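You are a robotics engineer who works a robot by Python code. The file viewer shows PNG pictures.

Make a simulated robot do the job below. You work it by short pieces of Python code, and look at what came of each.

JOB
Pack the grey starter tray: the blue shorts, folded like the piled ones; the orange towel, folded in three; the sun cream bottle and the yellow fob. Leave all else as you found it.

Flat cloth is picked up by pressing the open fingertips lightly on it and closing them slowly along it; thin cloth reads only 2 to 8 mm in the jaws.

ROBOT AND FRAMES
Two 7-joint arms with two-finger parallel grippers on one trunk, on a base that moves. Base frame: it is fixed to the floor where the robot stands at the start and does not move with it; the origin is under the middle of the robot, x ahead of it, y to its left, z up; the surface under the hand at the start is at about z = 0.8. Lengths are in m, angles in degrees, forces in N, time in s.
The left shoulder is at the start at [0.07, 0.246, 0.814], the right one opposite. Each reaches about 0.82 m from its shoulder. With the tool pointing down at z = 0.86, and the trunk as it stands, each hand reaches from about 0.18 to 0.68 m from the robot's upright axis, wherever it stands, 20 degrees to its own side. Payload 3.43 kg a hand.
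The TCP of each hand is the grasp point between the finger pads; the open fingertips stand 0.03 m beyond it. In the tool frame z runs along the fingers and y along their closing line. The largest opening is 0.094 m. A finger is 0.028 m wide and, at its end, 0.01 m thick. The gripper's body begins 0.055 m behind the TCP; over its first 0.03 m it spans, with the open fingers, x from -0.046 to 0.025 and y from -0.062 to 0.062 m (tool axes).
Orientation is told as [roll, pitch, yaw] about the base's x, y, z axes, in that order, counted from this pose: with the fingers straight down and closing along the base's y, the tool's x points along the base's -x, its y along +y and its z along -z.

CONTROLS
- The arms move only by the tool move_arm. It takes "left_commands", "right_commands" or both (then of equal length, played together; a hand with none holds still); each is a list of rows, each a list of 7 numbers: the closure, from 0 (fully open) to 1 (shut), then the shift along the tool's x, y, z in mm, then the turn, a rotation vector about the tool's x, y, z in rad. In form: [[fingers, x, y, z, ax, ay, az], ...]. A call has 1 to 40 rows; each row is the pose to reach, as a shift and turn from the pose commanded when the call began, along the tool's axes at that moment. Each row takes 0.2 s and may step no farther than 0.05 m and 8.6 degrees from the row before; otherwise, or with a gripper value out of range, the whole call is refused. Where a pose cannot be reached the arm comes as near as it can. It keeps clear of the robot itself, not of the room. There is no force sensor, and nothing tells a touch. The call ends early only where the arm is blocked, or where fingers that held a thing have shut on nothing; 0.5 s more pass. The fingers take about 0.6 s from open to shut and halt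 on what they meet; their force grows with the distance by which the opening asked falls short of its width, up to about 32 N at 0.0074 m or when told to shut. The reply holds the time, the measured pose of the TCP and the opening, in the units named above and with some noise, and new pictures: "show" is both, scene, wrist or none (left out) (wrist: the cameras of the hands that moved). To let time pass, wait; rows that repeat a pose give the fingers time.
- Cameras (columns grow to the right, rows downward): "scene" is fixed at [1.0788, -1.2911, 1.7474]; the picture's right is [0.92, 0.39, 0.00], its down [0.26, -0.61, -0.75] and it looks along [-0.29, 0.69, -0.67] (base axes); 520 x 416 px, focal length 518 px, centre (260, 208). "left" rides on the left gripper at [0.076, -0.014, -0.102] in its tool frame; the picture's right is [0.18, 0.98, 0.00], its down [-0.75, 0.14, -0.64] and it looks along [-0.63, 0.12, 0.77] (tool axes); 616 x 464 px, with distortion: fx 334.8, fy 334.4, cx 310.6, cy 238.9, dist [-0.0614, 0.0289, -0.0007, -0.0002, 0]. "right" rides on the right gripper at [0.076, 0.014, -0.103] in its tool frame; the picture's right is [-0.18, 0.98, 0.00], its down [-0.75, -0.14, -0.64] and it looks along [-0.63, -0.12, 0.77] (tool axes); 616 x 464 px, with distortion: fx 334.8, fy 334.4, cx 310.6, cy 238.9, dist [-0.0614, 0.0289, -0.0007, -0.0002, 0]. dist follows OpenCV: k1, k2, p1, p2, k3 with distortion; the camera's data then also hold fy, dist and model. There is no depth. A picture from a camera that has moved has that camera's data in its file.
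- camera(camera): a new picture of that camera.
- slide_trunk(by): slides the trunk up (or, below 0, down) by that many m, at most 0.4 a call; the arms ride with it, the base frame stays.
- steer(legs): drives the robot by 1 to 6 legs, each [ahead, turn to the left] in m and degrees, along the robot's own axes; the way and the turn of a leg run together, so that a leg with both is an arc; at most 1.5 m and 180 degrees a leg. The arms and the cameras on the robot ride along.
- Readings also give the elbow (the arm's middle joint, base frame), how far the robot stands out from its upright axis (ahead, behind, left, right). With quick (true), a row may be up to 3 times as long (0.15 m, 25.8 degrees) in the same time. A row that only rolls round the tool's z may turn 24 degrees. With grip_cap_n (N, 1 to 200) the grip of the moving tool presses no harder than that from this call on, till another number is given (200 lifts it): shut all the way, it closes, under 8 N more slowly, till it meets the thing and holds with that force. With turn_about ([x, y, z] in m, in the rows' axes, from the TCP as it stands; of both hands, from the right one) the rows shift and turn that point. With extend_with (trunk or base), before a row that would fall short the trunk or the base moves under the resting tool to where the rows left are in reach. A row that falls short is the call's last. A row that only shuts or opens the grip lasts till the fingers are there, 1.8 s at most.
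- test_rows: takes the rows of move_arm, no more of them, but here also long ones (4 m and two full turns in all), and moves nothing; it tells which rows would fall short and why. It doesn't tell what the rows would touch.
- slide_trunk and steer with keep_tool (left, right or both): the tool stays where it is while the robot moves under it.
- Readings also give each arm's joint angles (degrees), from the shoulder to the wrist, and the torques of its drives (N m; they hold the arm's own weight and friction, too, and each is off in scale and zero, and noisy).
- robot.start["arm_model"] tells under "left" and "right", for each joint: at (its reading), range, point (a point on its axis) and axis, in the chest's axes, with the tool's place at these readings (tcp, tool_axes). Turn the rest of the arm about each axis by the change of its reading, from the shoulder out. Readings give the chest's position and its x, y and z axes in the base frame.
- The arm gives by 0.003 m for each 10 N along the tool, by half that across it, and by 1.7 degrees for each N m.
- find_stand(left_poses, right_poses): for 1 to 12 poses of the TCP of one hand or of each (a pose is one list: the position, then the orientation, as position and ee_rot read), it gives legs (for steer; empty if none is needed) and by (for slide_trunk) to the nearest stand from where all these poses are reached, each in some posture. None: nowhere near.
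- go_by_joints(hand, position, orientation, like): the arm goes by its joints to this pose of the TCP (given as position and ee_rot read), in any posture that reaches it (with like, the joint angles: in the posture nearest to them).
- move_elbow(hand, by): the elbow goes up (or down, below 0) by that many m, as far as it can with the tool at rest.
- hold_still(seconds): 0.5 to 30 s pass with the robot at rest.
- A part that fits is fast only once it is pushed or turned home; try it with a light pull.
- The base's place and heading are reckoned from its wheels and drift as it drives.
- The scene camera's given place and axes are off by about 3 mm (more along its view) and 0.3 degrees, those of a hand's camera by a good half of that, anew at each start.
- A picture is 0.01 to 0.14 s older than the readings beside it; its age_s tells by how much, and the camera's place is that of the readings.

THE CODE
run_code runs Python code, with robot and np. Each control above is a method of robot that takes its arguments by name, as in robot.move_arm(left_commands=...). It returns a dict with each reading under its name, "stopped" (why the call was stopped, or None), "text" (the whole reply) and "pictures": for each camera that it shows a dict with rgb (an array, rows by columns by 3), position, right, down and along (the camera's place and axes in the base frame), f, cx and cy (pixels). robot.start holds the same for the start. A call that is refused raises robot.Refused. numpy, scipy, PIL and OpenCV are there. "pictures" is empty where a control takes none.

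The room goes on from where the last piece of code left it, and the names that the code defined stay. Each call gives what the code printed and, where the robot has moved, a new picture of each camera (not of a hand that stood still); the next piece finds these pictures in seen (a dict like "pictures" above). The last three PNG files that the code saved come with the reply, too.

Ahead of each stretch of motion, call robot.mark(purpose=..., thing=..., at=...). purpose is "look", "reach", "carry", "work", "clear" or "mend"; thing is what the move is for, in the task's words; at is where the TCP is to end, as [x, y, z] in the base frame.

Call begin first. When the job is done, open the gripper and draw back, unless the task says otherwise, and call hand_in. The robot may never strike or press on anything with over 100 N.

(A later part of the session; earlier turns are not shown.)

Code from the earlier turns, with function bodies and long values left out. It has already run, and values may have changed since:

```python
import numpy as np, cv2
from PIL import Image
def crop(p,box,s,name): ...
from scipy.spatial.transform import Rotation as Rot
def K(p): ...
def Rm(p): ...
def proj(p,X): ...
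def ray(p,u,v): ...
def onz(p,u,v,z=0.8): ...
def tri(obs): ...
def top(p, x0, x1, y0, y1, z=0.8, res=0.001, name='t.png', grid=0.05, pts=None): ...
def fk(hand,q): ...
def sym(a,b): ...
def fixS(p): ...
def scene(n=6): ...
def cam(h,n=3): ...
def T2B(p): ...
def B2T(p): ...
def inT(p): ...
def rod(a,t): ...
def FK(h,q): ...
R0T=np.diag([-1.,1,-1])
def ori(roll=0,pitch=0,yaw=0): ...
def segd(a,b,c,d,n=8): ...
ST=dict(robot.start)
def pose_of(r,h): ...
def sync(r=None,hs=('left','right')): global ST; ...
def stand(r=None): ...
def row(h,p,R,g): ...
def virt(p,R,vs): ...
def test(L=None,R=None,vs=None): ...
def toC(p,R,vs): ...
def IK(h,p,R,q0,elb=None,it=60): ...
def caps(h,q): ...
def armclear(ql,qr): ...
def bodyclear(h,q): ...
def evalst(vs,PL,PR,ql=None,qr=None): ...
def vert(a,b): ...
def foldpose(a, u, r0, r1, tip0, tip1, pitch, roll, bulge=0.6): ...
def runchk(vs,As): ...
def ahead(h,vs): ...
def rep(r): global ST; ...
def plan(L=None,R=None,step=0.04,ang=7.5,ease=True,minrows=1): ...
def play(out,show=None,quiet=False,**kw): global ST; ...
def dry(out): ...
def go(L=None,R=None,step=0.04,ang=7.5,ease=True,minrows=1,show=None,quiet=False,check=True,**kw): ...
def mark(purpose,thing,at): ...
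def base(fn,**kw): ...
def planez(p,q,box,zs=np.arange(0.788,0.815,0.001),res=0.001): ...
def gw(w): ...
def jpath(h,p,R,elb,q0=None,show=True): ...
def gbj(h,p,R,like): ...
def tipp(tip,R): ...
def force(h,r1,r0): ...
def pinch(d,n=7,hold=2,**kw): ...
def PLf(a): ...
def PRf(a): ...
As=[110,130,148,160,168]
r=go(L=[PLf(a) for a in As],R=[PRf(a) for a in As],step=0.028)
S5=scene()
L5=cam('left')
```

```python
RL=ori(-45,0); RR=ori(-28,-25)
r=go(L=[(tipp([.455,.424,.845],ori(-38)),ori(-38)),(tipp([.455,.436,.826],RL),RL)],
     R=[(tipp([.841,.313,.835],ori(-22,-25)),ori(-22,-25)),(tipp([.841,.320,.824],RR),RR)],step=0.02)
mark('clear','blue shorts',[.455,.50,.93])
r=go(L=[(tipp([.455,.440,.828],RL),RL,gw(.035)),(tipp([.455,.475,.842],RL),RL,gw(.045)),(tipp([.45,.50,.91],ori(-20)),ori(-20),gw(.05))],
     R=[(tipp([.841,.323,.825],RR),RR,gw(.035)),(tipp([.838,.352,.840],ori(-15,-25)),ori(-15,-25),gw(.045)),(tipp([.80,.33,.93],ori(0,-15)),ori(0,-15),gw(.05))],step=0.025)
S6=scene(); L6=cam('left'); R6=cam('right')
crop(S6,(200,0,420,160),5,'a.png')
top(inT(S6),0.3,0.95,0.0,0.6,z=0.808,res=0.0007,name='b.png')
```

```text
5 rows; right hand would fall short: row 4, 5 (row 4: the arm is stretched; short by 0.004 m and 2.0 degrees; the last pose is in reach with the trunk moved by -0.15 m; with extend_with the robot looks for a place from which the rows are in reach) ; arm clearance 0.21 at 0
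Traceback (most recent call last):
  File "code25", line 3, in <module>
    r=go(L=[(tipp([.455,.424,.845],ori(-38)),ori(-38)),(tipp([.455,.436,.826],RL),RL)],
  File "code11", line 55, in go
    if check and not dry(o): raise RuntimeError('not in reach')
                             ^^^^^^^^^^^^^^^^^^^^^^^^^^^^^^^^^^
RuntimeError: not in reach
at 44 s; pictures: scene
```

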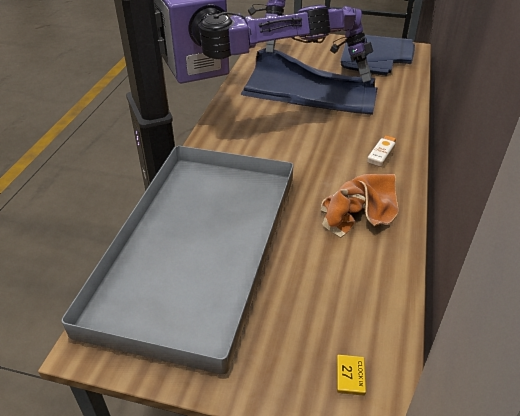

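```python
RL=ori(-45,0); RR=ori(-20,-28)
mark('work','blue shorts',tipp([.455,.436,.826],RL))
r=go(L=[(tipp([.455,.424,.845],ori(-38)),ori(-38)),(tipp([.455,.436,.826],RL),RL)],
     R=[(tipp([.841,.313,.835],ori(-18,-27)),ori(-18,-27)),(tipp([.841,.320,.824],RR),RR)],step=0.02,quiet=True)
mark('clear','blue shorts',[.455,.50,.93])
r=go(L=[(tipp([.455,.440,.828],RL),RL,gw(.035)),(tipp([.455,.475,.842],RL),RL,gw(.045)),(tipp([.45,.50,.91],ori(-20)),ori(-20),gw(.05))],
     R=[(tipp([.841,.323,.825],RR),RR,gw(.035)),(tipp([.838,.350,.842],ori(-10,-28)),ori(-10,-28),gw(.045)),(tipp([.80,.32,.93],ori(0,-18)),ori(0,-18),gw(.05))],step=0.025)
S6=scene(); L6=cam('left'); R6=cam('right')
crop(S6,(200,0,420,160),5,'a.png')
top(inT(S6),0.3,0.95,0.0,0.6,z=0.808,res=0.0007,name='b.png')
```

```text
5 rows; every row is in reach ; arm clearance 0.21 at 0
9 rows; every row is in reach ; arm clearance 0.218 at 0
t 47.7 stopped None stand [ 0.223  0.049 36.55   1.141]
  left [0.4495 0.5102 0.9384] [-20.   -0.1   0.2] err [-0.5 -0.   0.2] w 0.0489 q [76.0, 62.0, 103.0, 104.0, -41.0, -110.0, 41.0] elb [0.11 0.58 1.11]
  right [0.7901 0.3197 0.9584] [ -0.  -18.1  -0. ] err [-0.6 -0.3 -0.1] w 0.0489 q [101.0, 22.0, 73.0, 77.0, -66.0, -96.0, 121.0] elb [ 0.69 -0.01  1.19]
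at 48 s; pictures: scene, right, left, a.png, b.png
```

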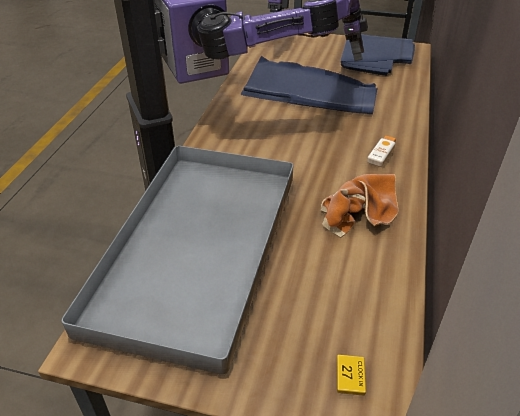

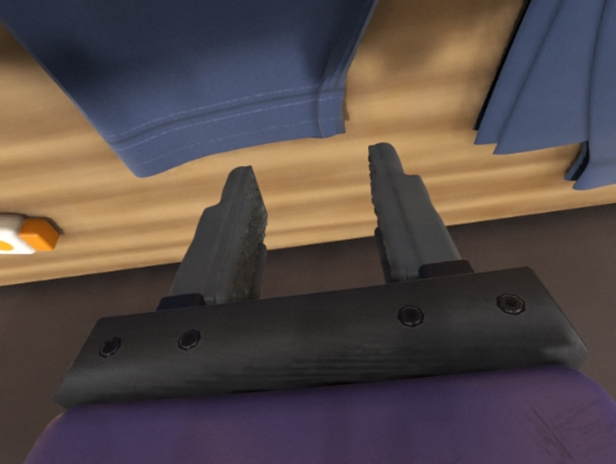

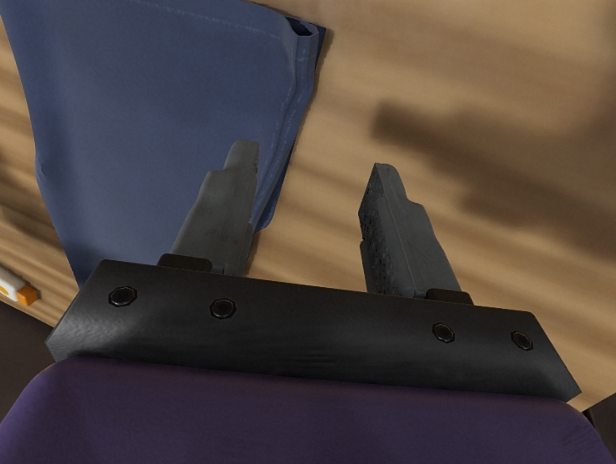

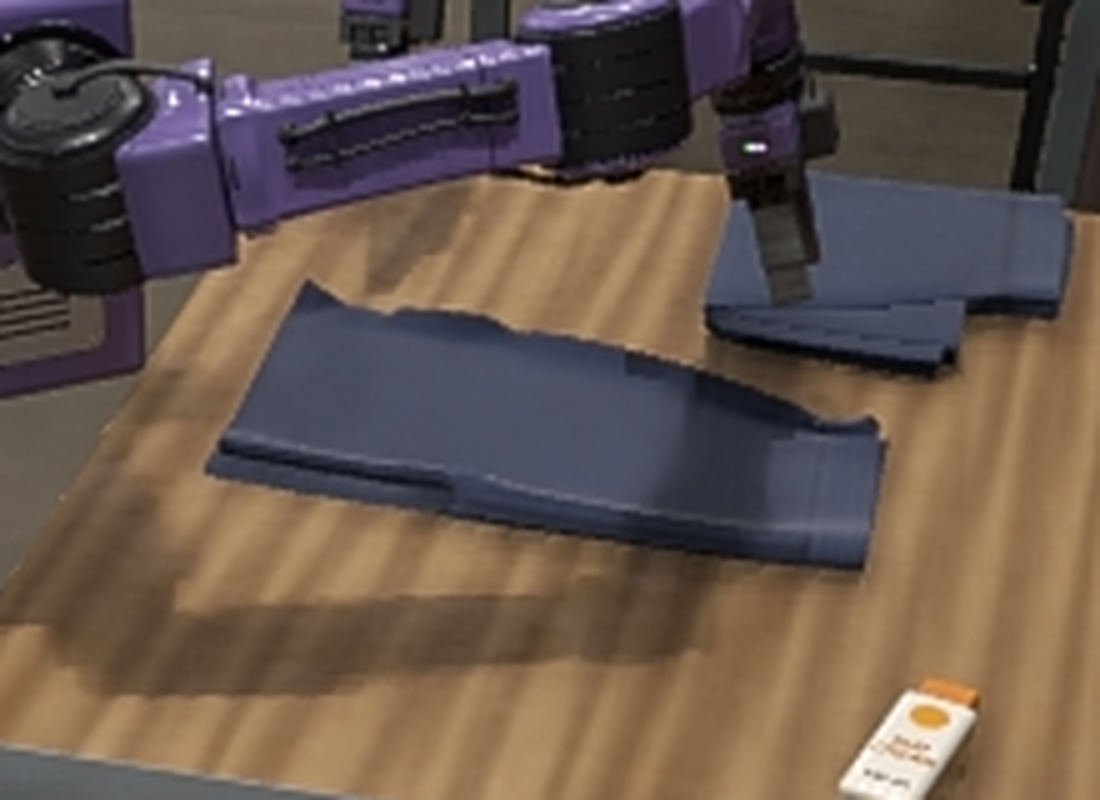

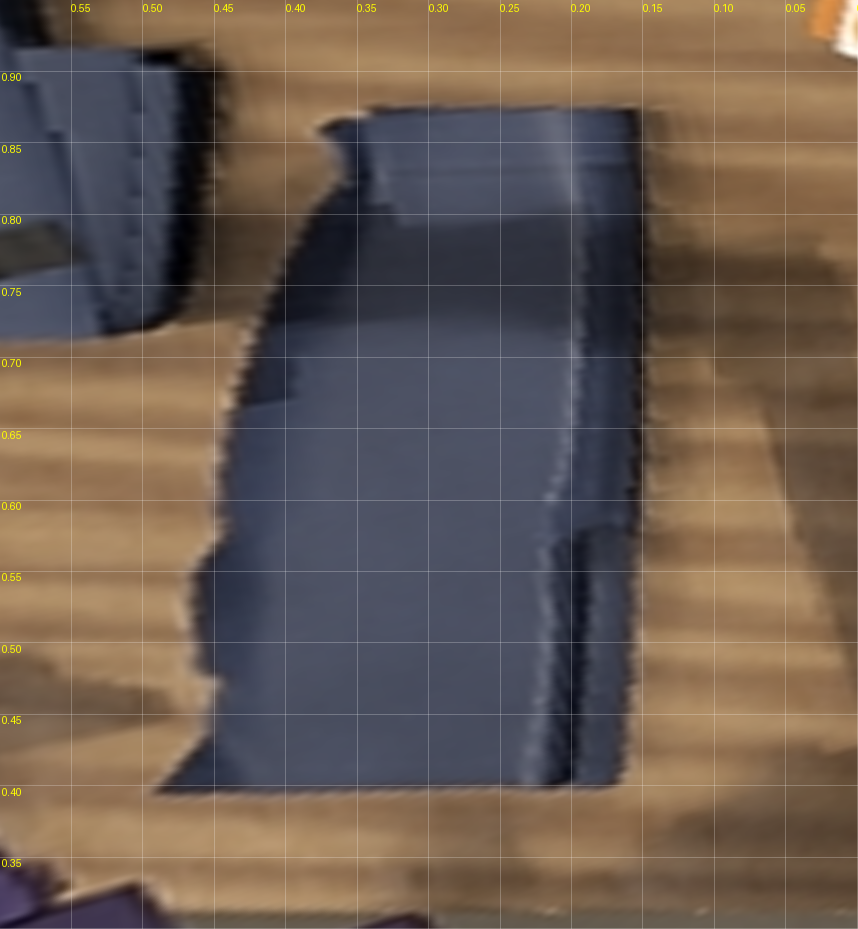

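```python
def boost(im,g=1.6): 
    a=np.array(im).astype(float)/255; return Image.fromarray((np.clip(a,0,1)**(1/g)*255).astype(np.uint8))
def cropb(p,box,s,name,g=1.5):
    im=Image.fromarray(p['rgb']).crop(box); im=im.resize((int(im.width*s),int(im.height*s)),Image.LANCZOS); boost(im,g).save(name)
cropb(L6,(180,0,380,260),4,'a.png')
boost(top(inT(L6),0.36,0.7,0.1,0.55,z=0.808,res=0.0005,name=None),1.4).save('b.png')
boost(top(inT(R6),0.68,1.02,0.1,0.65,z=0.812,res=0.0005,name=None),1.4).save('c.png')
```

```text
at 48 s; pictures: a.png, b.png, c.png
```

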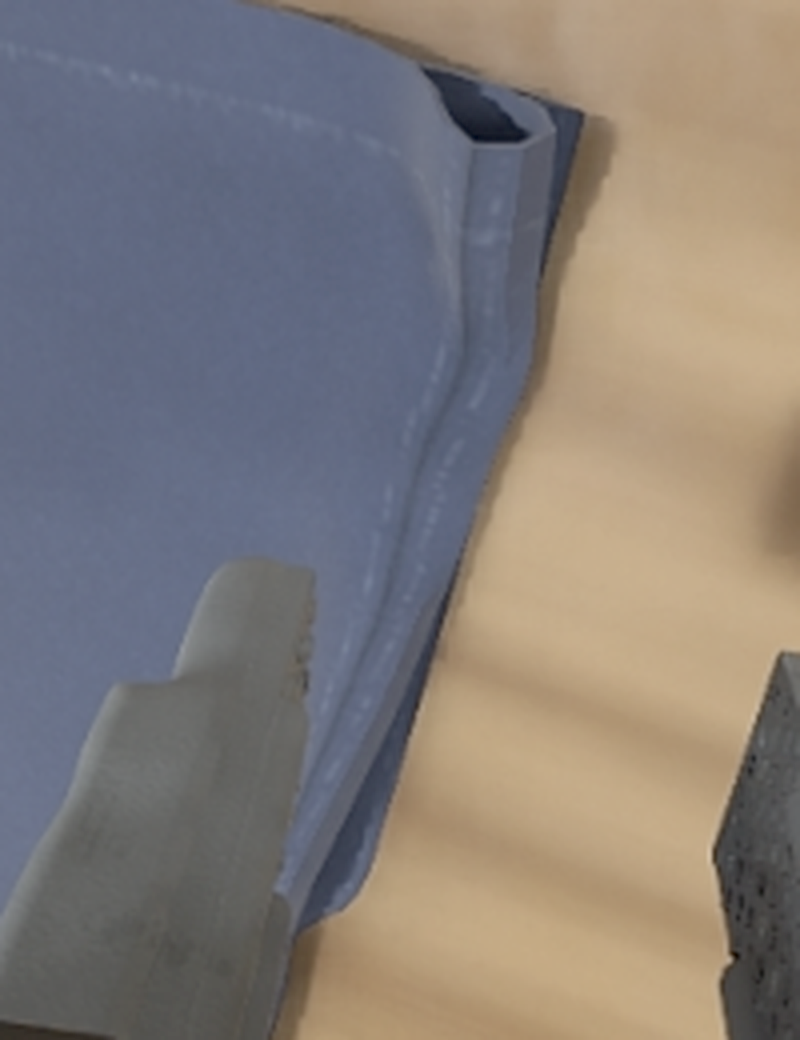

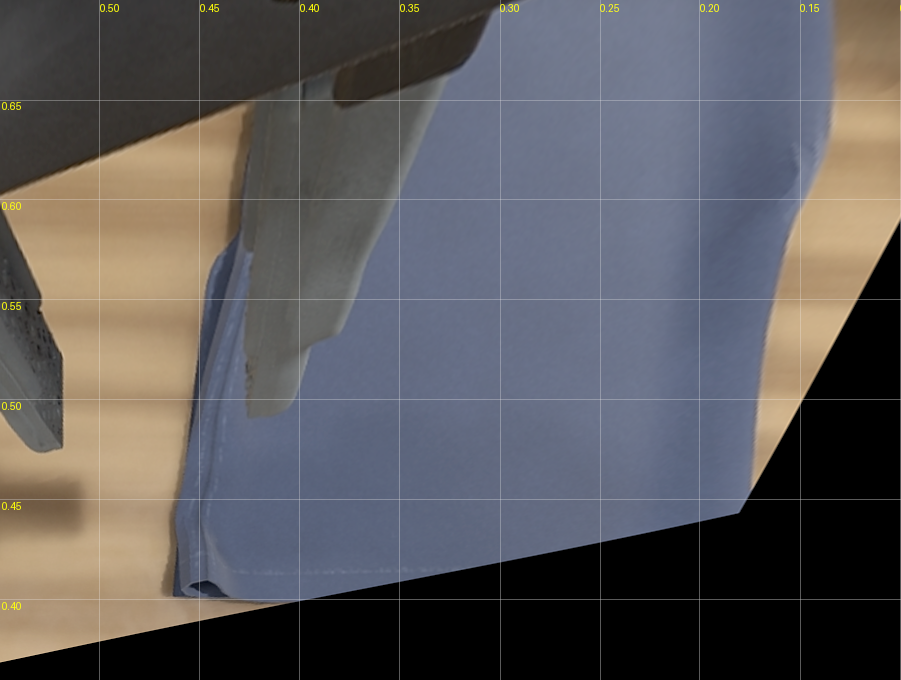

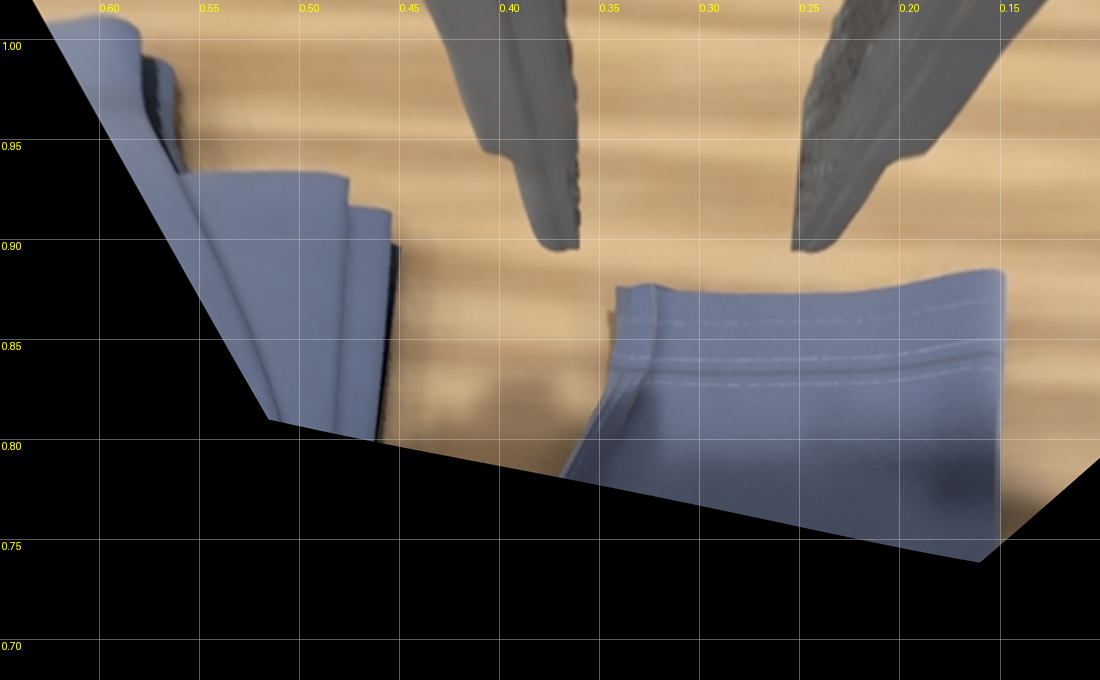

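```python
def o2(yaw,pitch=0,roll=0): return Rot.from_euler('zxy',[yaw,roll,pitch],degrees=True).as_matrix()@R0T
def arc(a,p0,p1,R,bulge=0.6,shrink=0.04):
    p0=np.array(p0,float); p1=np.array(p1,float); c=(p0+p1)/2; d=(p0-p1)/2; d[2]=0; r=np.linalg.norm(d); t=np.radians(a)
    k=((1-bulge)/(abs(np.cos(t))+abs(np.sin(t)))+bulge)*(1-shrink*np.sin(t))
    tip=c+d*k*np.cos(t); tip[2]=p0[2]+(p1[2]-p0[2])*a/180+r*k*np.sin(t)
    return tipp(tip,R),R
Rg=o2(90,5); print(Rg.round(2))
for pe in(0,-10,-20):
    W=[(tipp([.862,.255,.84],Rg),Rg),(tipp([.862,.255,.80],Rg),Rg)]+[arc(a,[.834,.255,.803],[.378,.255,.83],o2(90,np.interp(a,[0,90,180],[5,0,pe]))) for a in(0,20,45,70,90,110,135,160,180)]
    print(pe,test(None,W)['text'])
```

```text
[[-0.   -1.   -0.09]
 [-1.    0.    0.  ]
 [ 0.    0.09 -1.  ]]
0 every row is in reach
-10 every row is in reach
-20 every row is in reach
at 48 s; pictures: scene
```

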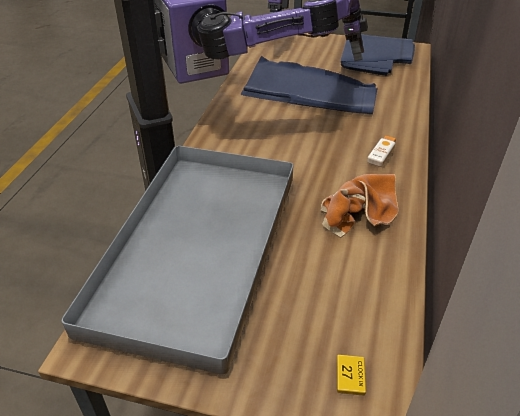

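```python
mark('reach','blue shorts',tipp([.862,.255,.80],Rg))
r=go(R=[(tipp([.85,.265,.885],o2(65,0)),o2(65,0),gw(.068)),(tipp([.862,.255,.83],Rg),Rg,gw(.072))],ang=8)
R7=cam('right'); boost(top(inT(R7),0.72,0.98,0.15,0.45,z=0.81,res=0.0004,name=None,grid=0.02),1.3).save('a.png')
```

```text
14 rows; every row is in reach ; arm clearance 0.252 at 0
t 51.1 stopped None stand [ 0.223  0.049 36.55   1.141]
  left [0.4496 0.5105 0.938 ] [-20.1   0.    0.2] err [-0.4  0.3 -0.2] w 0.0489 q [76.0, 61.0, 103.0, 104.0, -41.0, -110.0, 41.0] elb [0.11 0.58 1.11]
  right [0.8642 0.2546 0.8601] [ 5.1  0.  90. ] err [-0.4 -0.4  0.2] w 0.072 q [81.0, 25.0, 90.0, 50.0, -58.0, -102.0, 3.0] elb [ 0.7  -0.02  1.1 ]
at 51 s; pictures: scene, right, a.png
```

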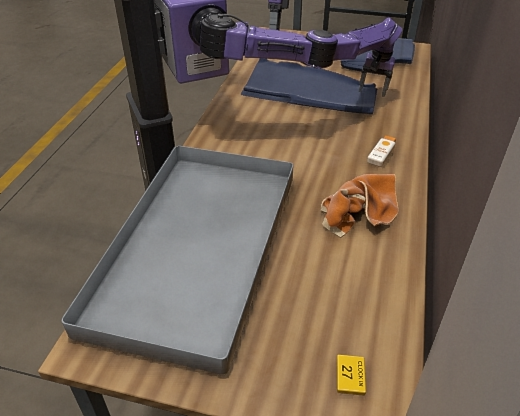

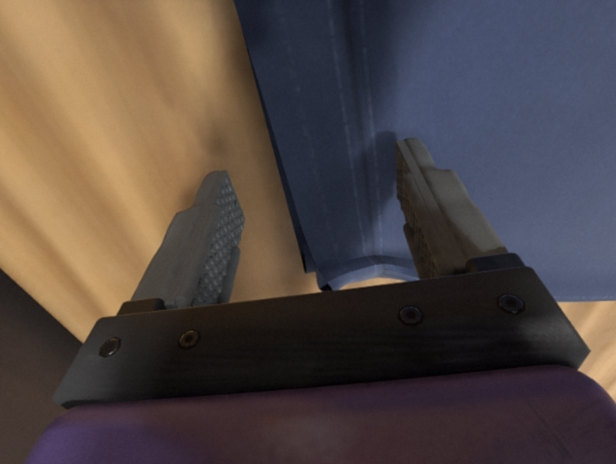

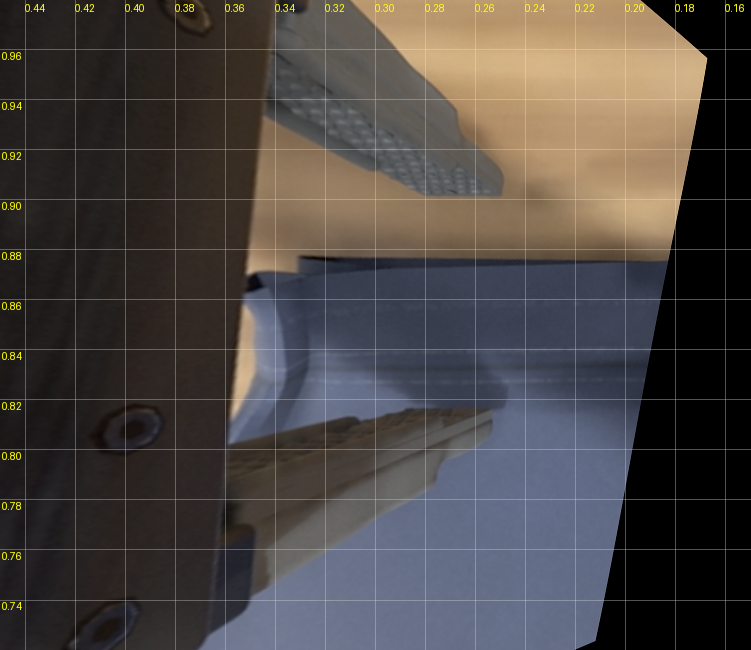

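```python
rprev=ST
r=go(R=[(tipp([.861,.255,.8015],Rg),Rg)],step=0.014); print(force('right',r,rprev))
r=pinch({'right':[-0.024,0,0.0005]},n=8,hold=1)
```

```text
4 rows; every row is in reach ; arm clearance 0.393 at 0
t 52.5 stopped None stand [ 0.223  0.049 36.55   1.141]
  left [0.4493 0.5105 0.9381] [-20.1  -0.1   0.2] err [-0.7  0.2 -0.1] w 0.0489 q [76.0, 61.0, 103.0, 104.0, -41.0, -110.0, 41.0] elb [0.11 0.58 1.11]
  right [0.8633 0.2549 0.8337] [ 4.8  0.  89.9] err [-0.3 -0.1  2.3] w 0.0718 q [79.0, 24.0, 89.0, 48.0, -60.0, -98.0, 0.0] elb [ 0.69 -0.02  1.09]
[ 0.1  0.6 -5.1]
t 54.5 stopped None stand [ 0.223  0.049 36.55   1.142]
  left [0.4492 0.5103 0.9383] [-20.1  -0.1   0.2] err [-0.8  0.   0.1] w 0.0489 q [76.0, 61.0, 103.0, 104.0, -41.0, -110.0, 41.0] elb [0.11 0.58 1.11]
  right [0.8404 0.2549 0.8368] [ 4.7  0.  89.8] err [ 0.8 -0.1  4.9] w 0.0078 q [79.0, 28.0, 90.0, 57.0, -61.0, -98.0, 6.0] elb [ 0.7  -0.04  1.09]
at 55 s; pictures: scene, right
```

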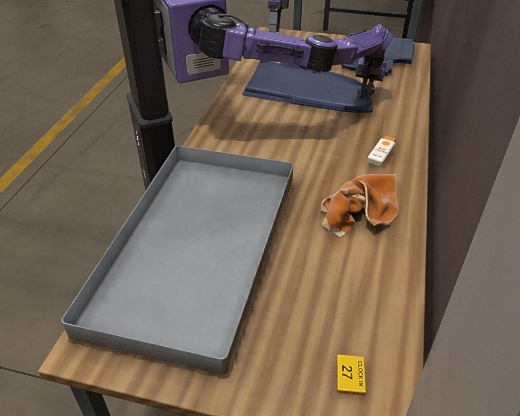

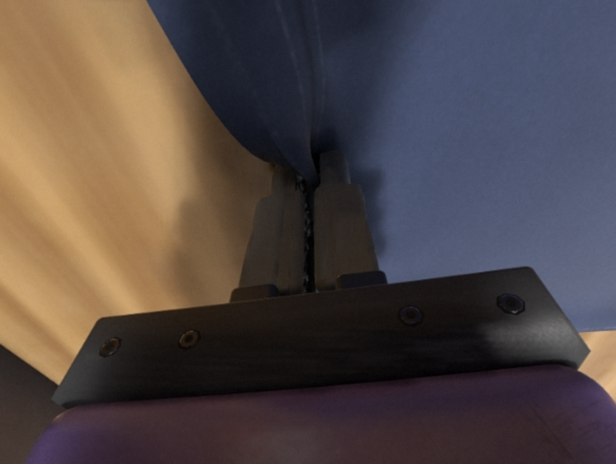

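```python
def F2(a): return arc(a,[.838,.255,.806],[.378,.255,.83],o2(90,np.interp(a,[0,90,180],[5,0,-8])))
mark('work','blue shorts',F2(180)[0])
r=go(R=[F2(12),F2(28)],step=0.025)
S8=scene(); cropb(S8,(230,20,420,140),6,'a.png',1.3); cropb(cam('right'),(60,0,560,300),2,'b.png')
```

```text
7 rows; every row is in reach ; arm clearance 0.337 at 6
t 56.4 stopped None stand [ 0.223  0.049 36.55   1.141]
  left [0.4497 0.5105 0.9381] [-20.1   0.    0.2] err [-0.3  0.2 -0.1] w 0.0489 q [76.0, 61.0, 103.0, 104.0, -41.0, -110.0, 41.0] elb [0.11 0.58 1.11]
  right [0.7877 0.2544 0.9346] [ 3.5  0.1 89.7] err [-0.6 -0.6  0. ] w 0.005 q [90.0, 35.0, 87.0, 78.0, -52.0, -106.0, 24.0] elb [ 0.71 -0.07  1.14]
at 56 s; pictures: scene, right, a.png, b.png
```

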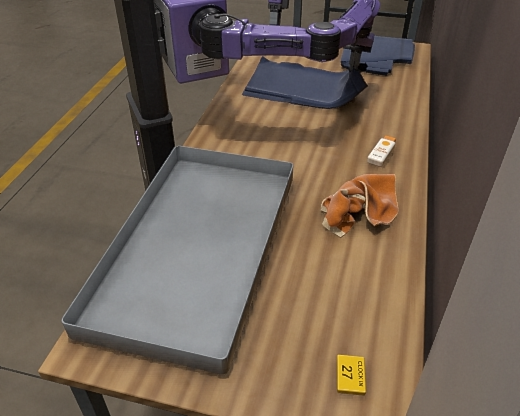

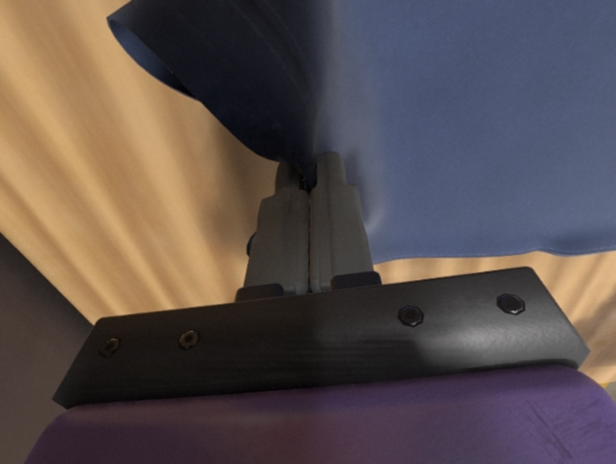

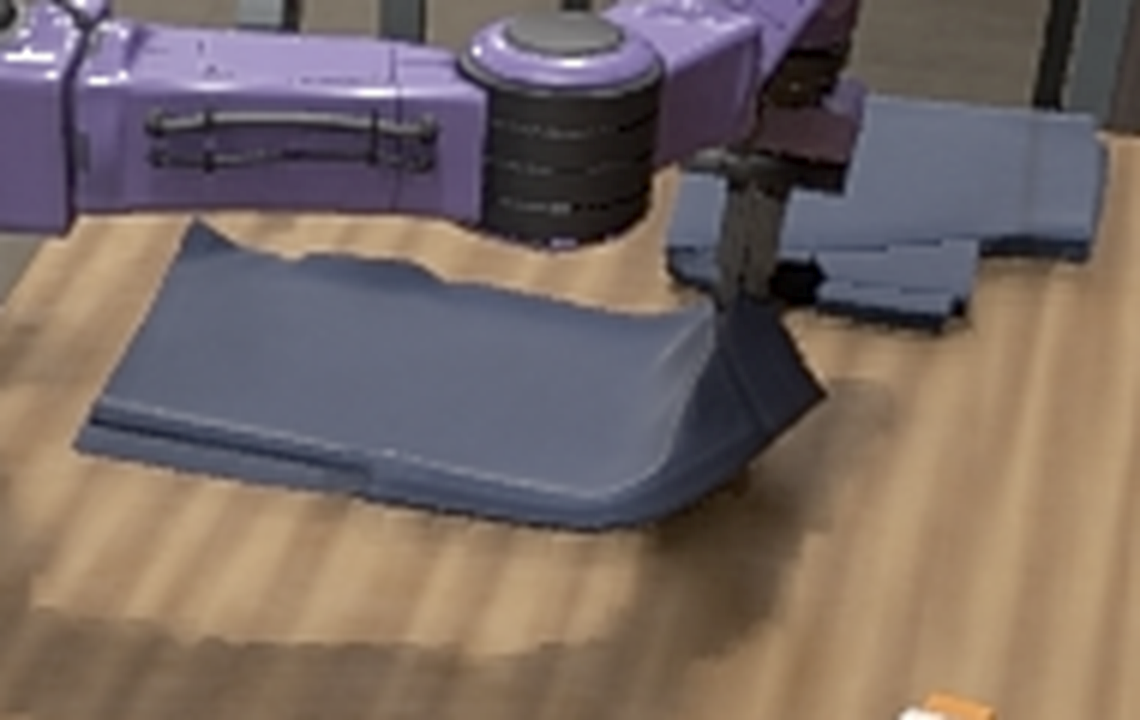

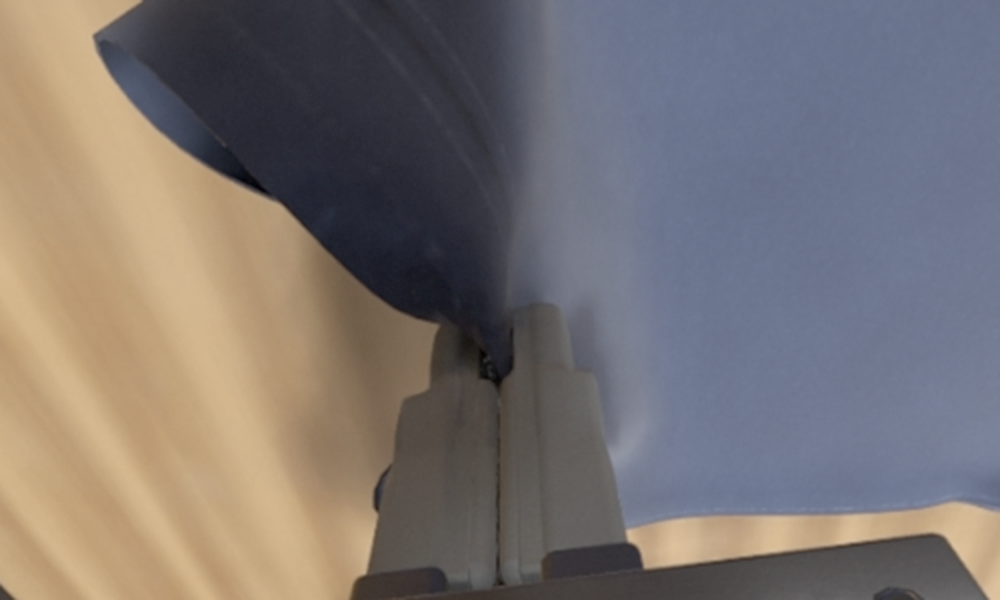

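```python
L8=cam('left'); cropb(L8,(0,0,616,464),2,'a.png'); R8=cam('right')
boost(top(inT(R8),0.55,0.98,0.1,0.55,z=0.805,res=0.0005,name=None),1.3).save('b.png')
```

```text
at 56 s; pictures: a.png, b.png
```

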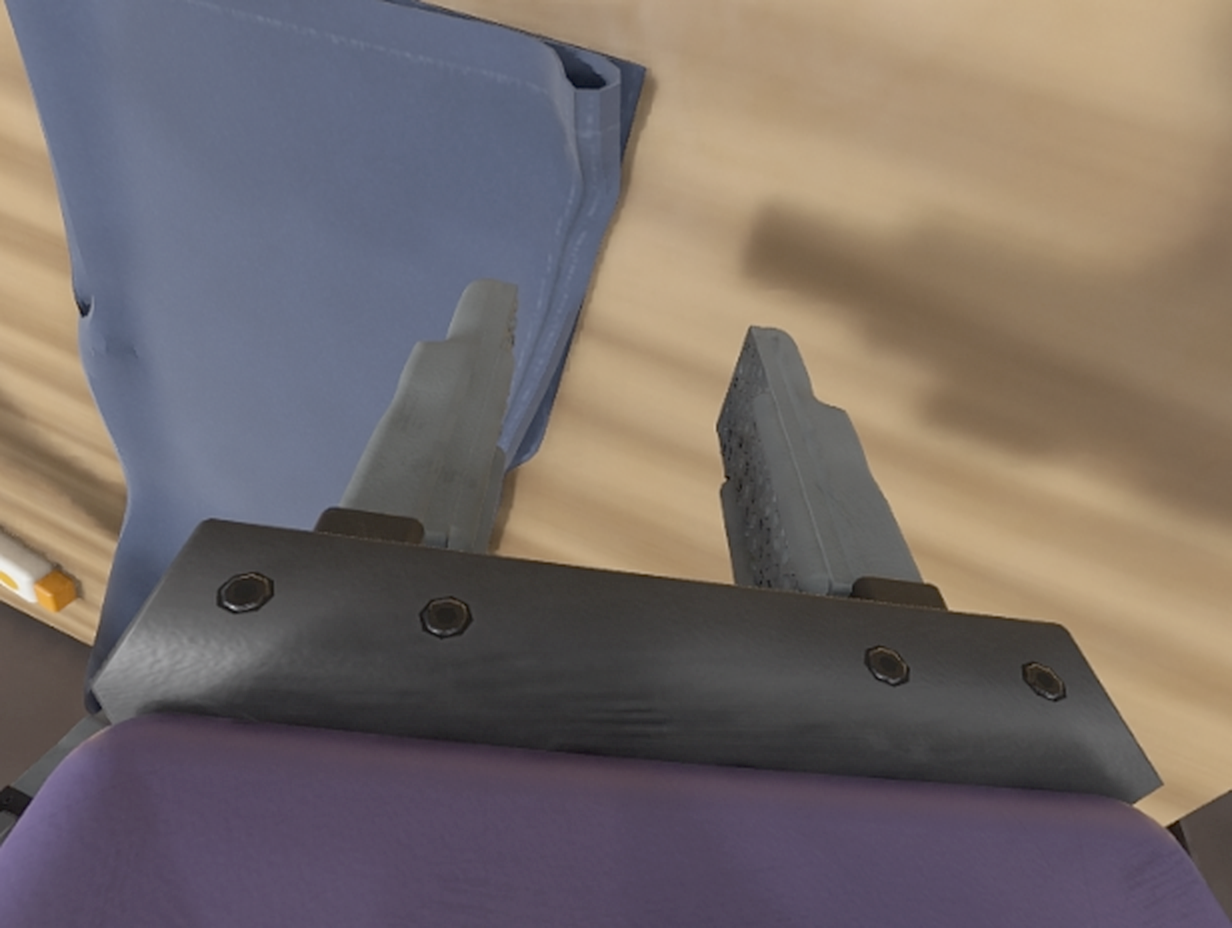

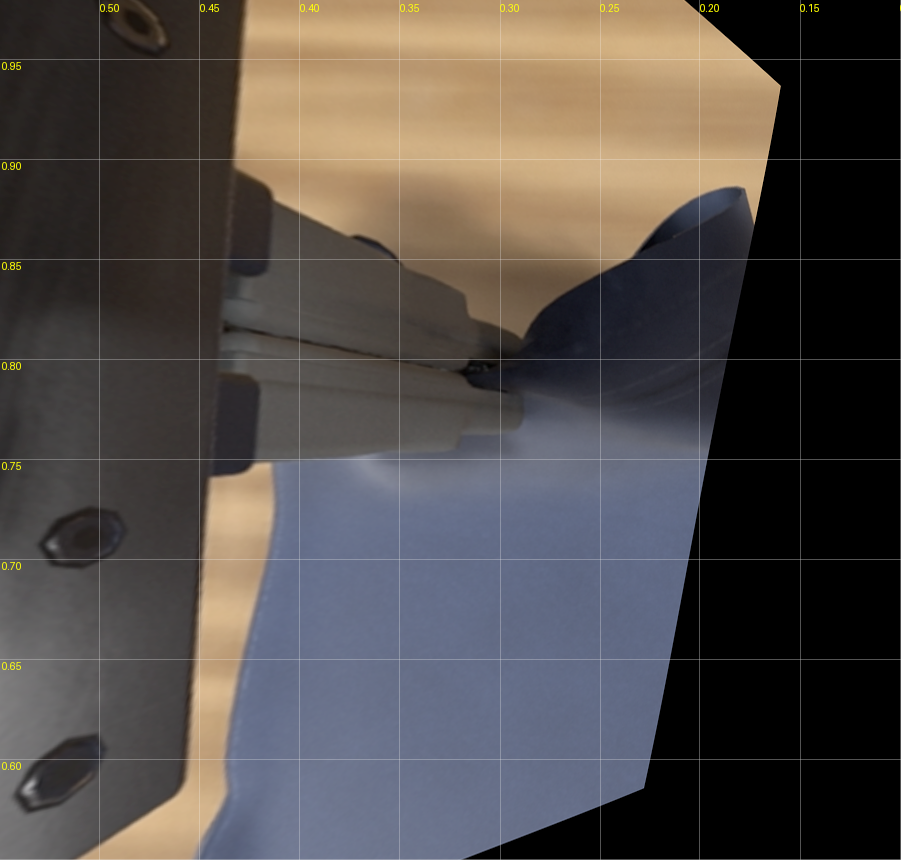

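```python
r=go(R=[F2(45),F2(65),F2(90)],step=0.028)
S8=scene(); cropb(S8,(230,0,420,130),6,'a.png',1.4); L8=cam('left'); cropb(L8,(0,0,616,464),1.5,'b.png')
```

```text
10 rows; every row is in reach ; arm clearance 0.243 at 9
t 59.1 stopped None stand [ 0.223  0.049 36.55   1.141]
  left [0.4498 0.5106 0.9379] [-20.1   0.    0.2] err [-0.2  0.3 -0.3] w 0.0489 q [76.0, 61.0, 103.0, 104.0, -41.0, -110.0, 41.0] elb [0.11 0.58 1.11]
  right [0.6078 0.2548 1.0685] [ 0.2 -0.2 90.1] err [-0.2 -0.2 -0.3] w 0.005 q [111.0, 33.0, 87.0, 106.0, -34.0, -114.0, 58.0] elb [ 0.7  -0.07  1.23]
at 59 s; pictures: scene, right, a.png, b.png
```

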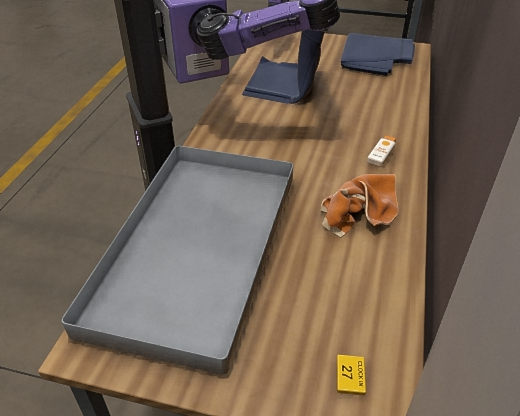

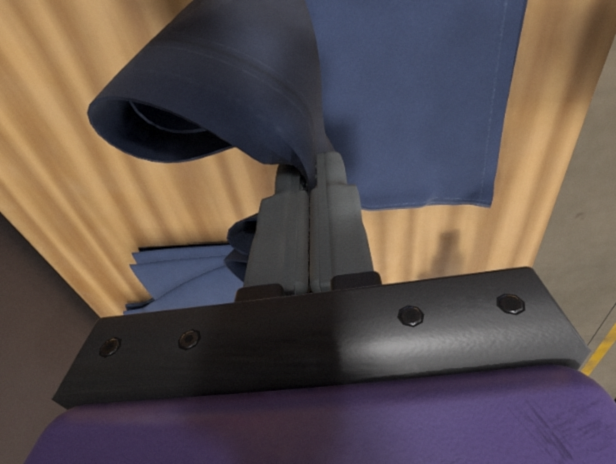

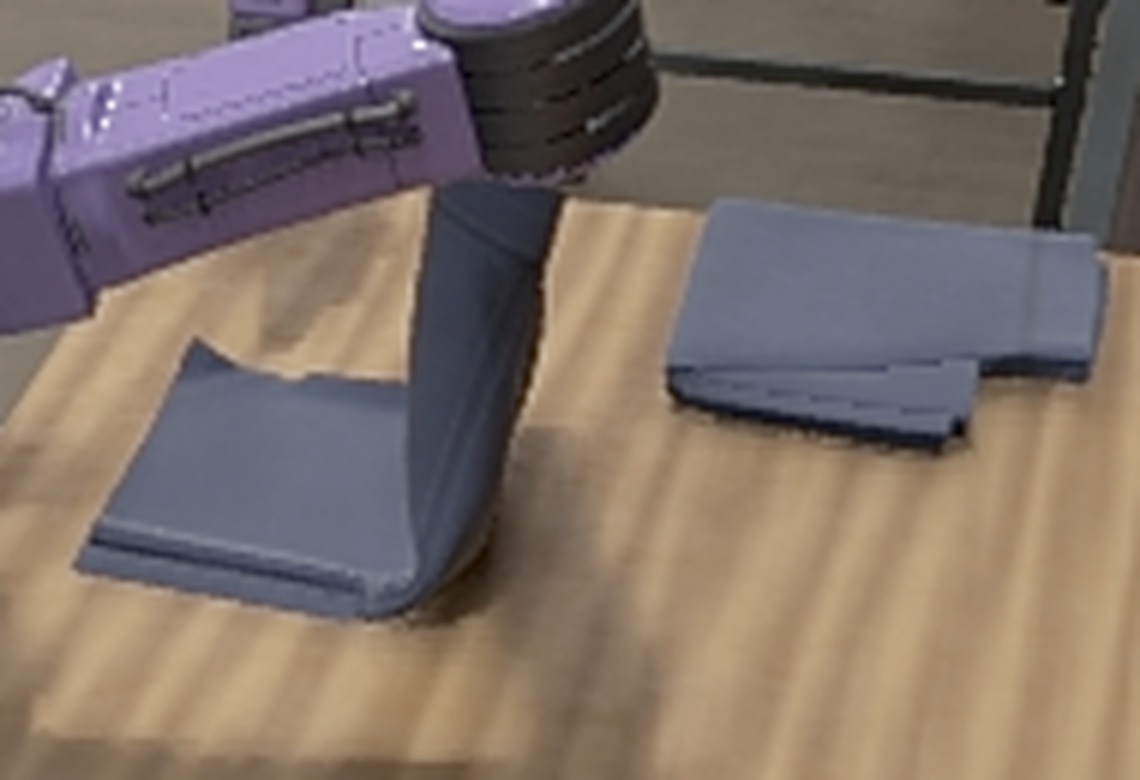

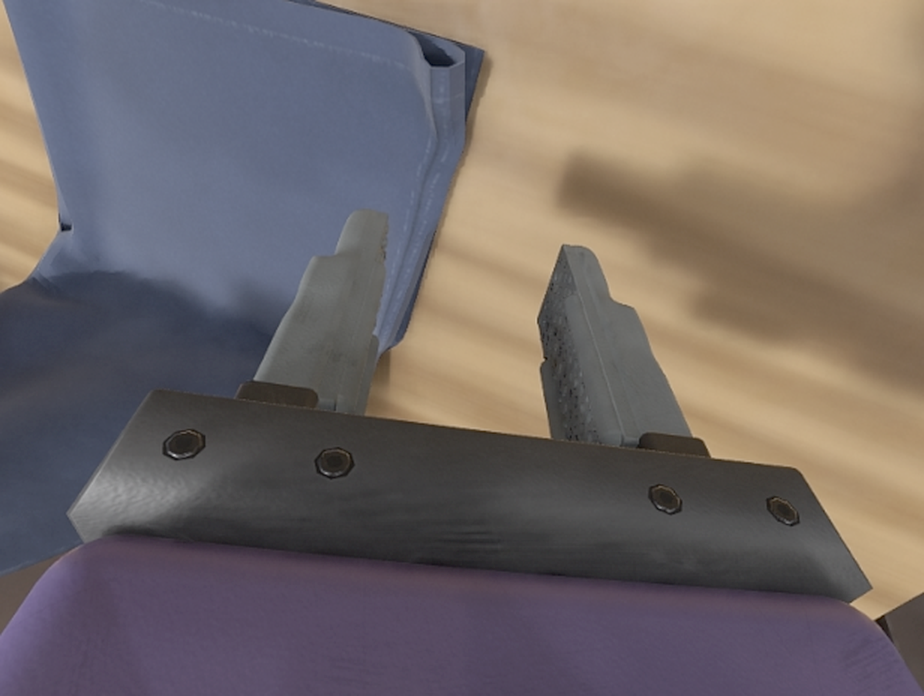

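```python
def F2(a): return arc(a,[.838,.255,.806],[.378,.255,.828],o2(90,np.interp(a,[0,90,180],[5,0,-10])),bulge=0.7)
r=go(R=[F2(112),F2(135),F2(155),F2(170),F2(180)],step=0.028)
S8=scene(); cropb(S8,(200,20,390,140),6,'a.png',1.4); L8=cam('left'); cropb(L8,(0,0,616,464),1.5,'b.png')
```

```text
14 rows; every row is in reach ; arm clearance 0.132 at 13
t 62.5 stopped None stand [ 0.223  0.049 36.55   1.142]
  left [0.4495 0.5107 0.9383] [-20.1   0.    0.2] err [-0.5  0.5  0.1] w 0.0489 q [76.0, 61.0, 103.0, 104.0, -41.0, -110.0, 41.0] elb [0.11 0.58 1.11]
  right [0.3723 0.2553 0.858 ] [-9.9  0.2 90. ] err [-0.5  0.3  0.5] w 0.005 q [99.0, -7.0, 70.0, 116.0, -68.0, -91.0, 96.0] elb [0.61 0.11 1.18]
at 62 s; pictures: scene, right, a.png, b.png
```

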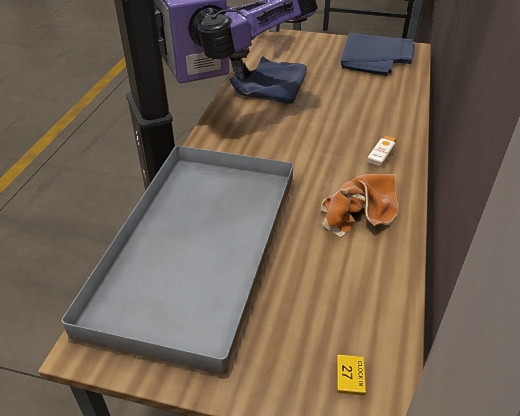

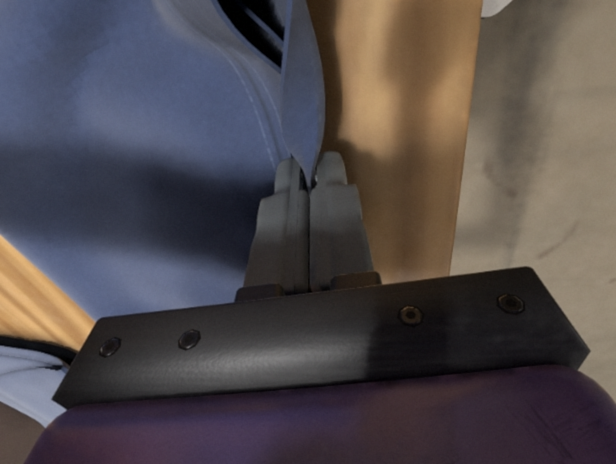

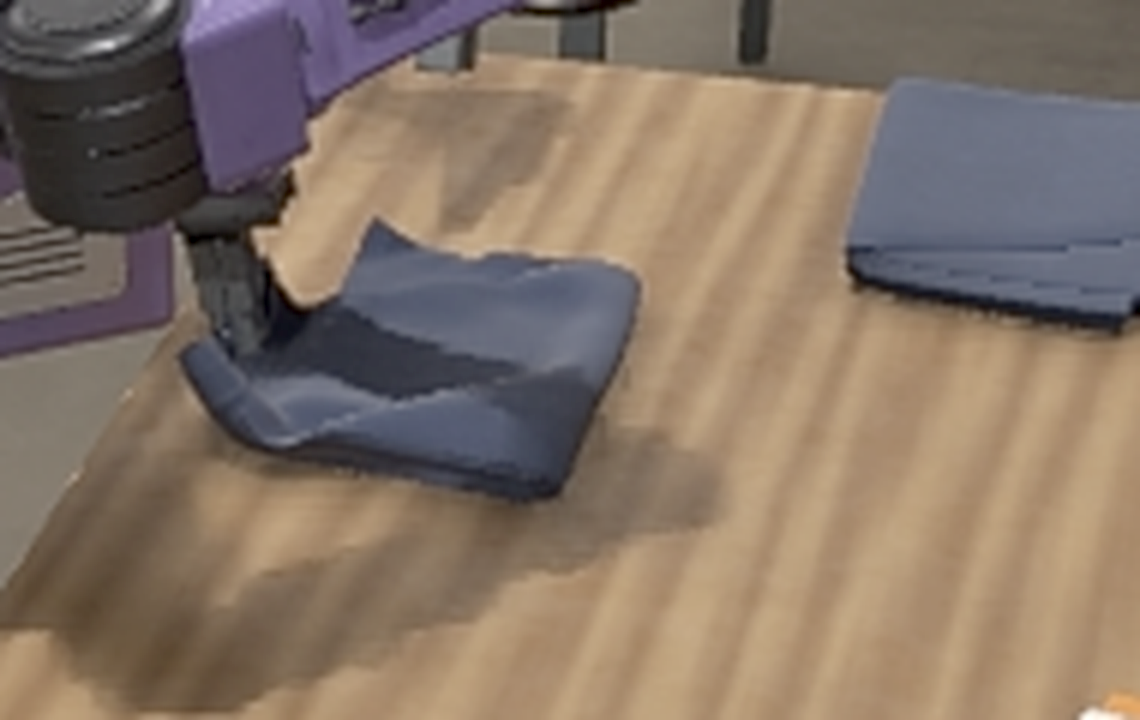

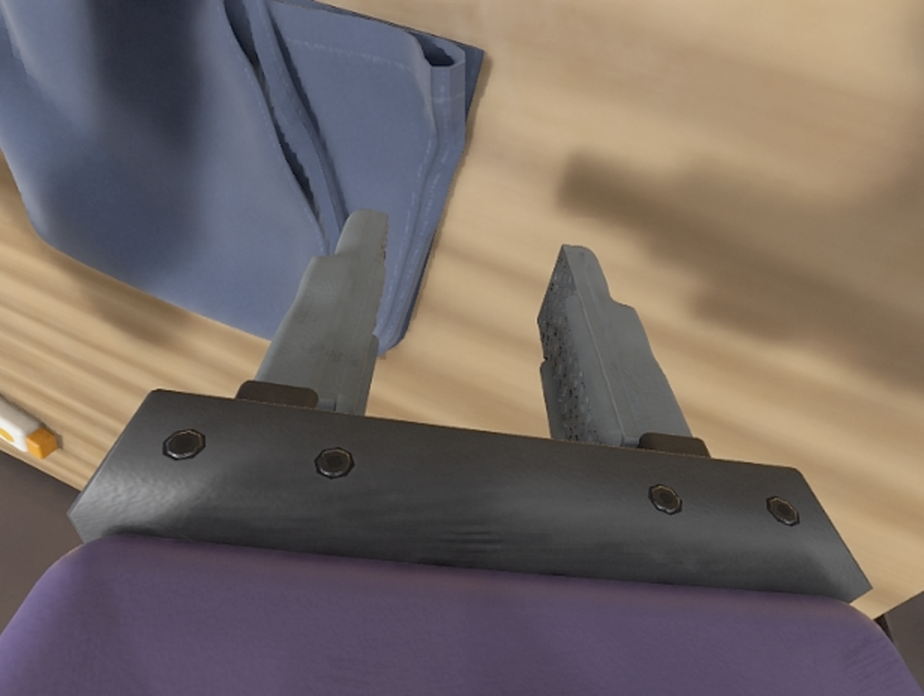

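```python
Re=o2(90,-10)
mark('clear','blue shorts',[.47,.2,.98])
r=go(R=[(tipp([.372,.255,.828],Re),Re,gw(.04)),(tipp([.345,.255,.838],o2(90,-3)),o2(90,-3),gw(.05)),(tipp([.365,.25,.90],o2(90,0)),o2(90,0),gw(.06)),(tipp([.47,.21,.96],o2(90,0)),o2(90,0),gw(.09))],step=0.03)
S9=scene(); cropb(S9,(200,20,390,140),6,'a.png',1.4); L9=cam('left'); R9=cam('right')
boost(top(inT(R9),0.28,0.72,0.1,0.55,z=0.815,res=0.0005,name=None),1.3).save('b.png')
boost(top(inT(S9),0.28,0.72,0.1,0.55,z=0.815,res=0.0005,name=None),1.3).save('c.png')
```

```text
11 rows; every row is in reach ; arm clearance 0.12 at 2
t 65.7 stopped None stand [ 0.223  0.049 36.55   1.141]
  left [0.4495 0.5107 0.9379] [-20.1   0.    0.2] err [-0.5  0.5 -0.3] w 0.0489 q [76.0, 61.0, 103.0, 104.0, -41.0, -110.0, 41.0] elb [0.11 0.58 1.11]
  right [0.47   0.2101 0.9898] [ 0.2  0.1 90. ] err [-0.   0.1 -0.2] w 0.0902 q [107.0, 27.0, 85.0, 129.0, -46.0, -99.0, 78.0] elb [ 0.7  -0.04  1.22]
at 66 s; pictures: scene, right, a.png, b.png, c.png
```

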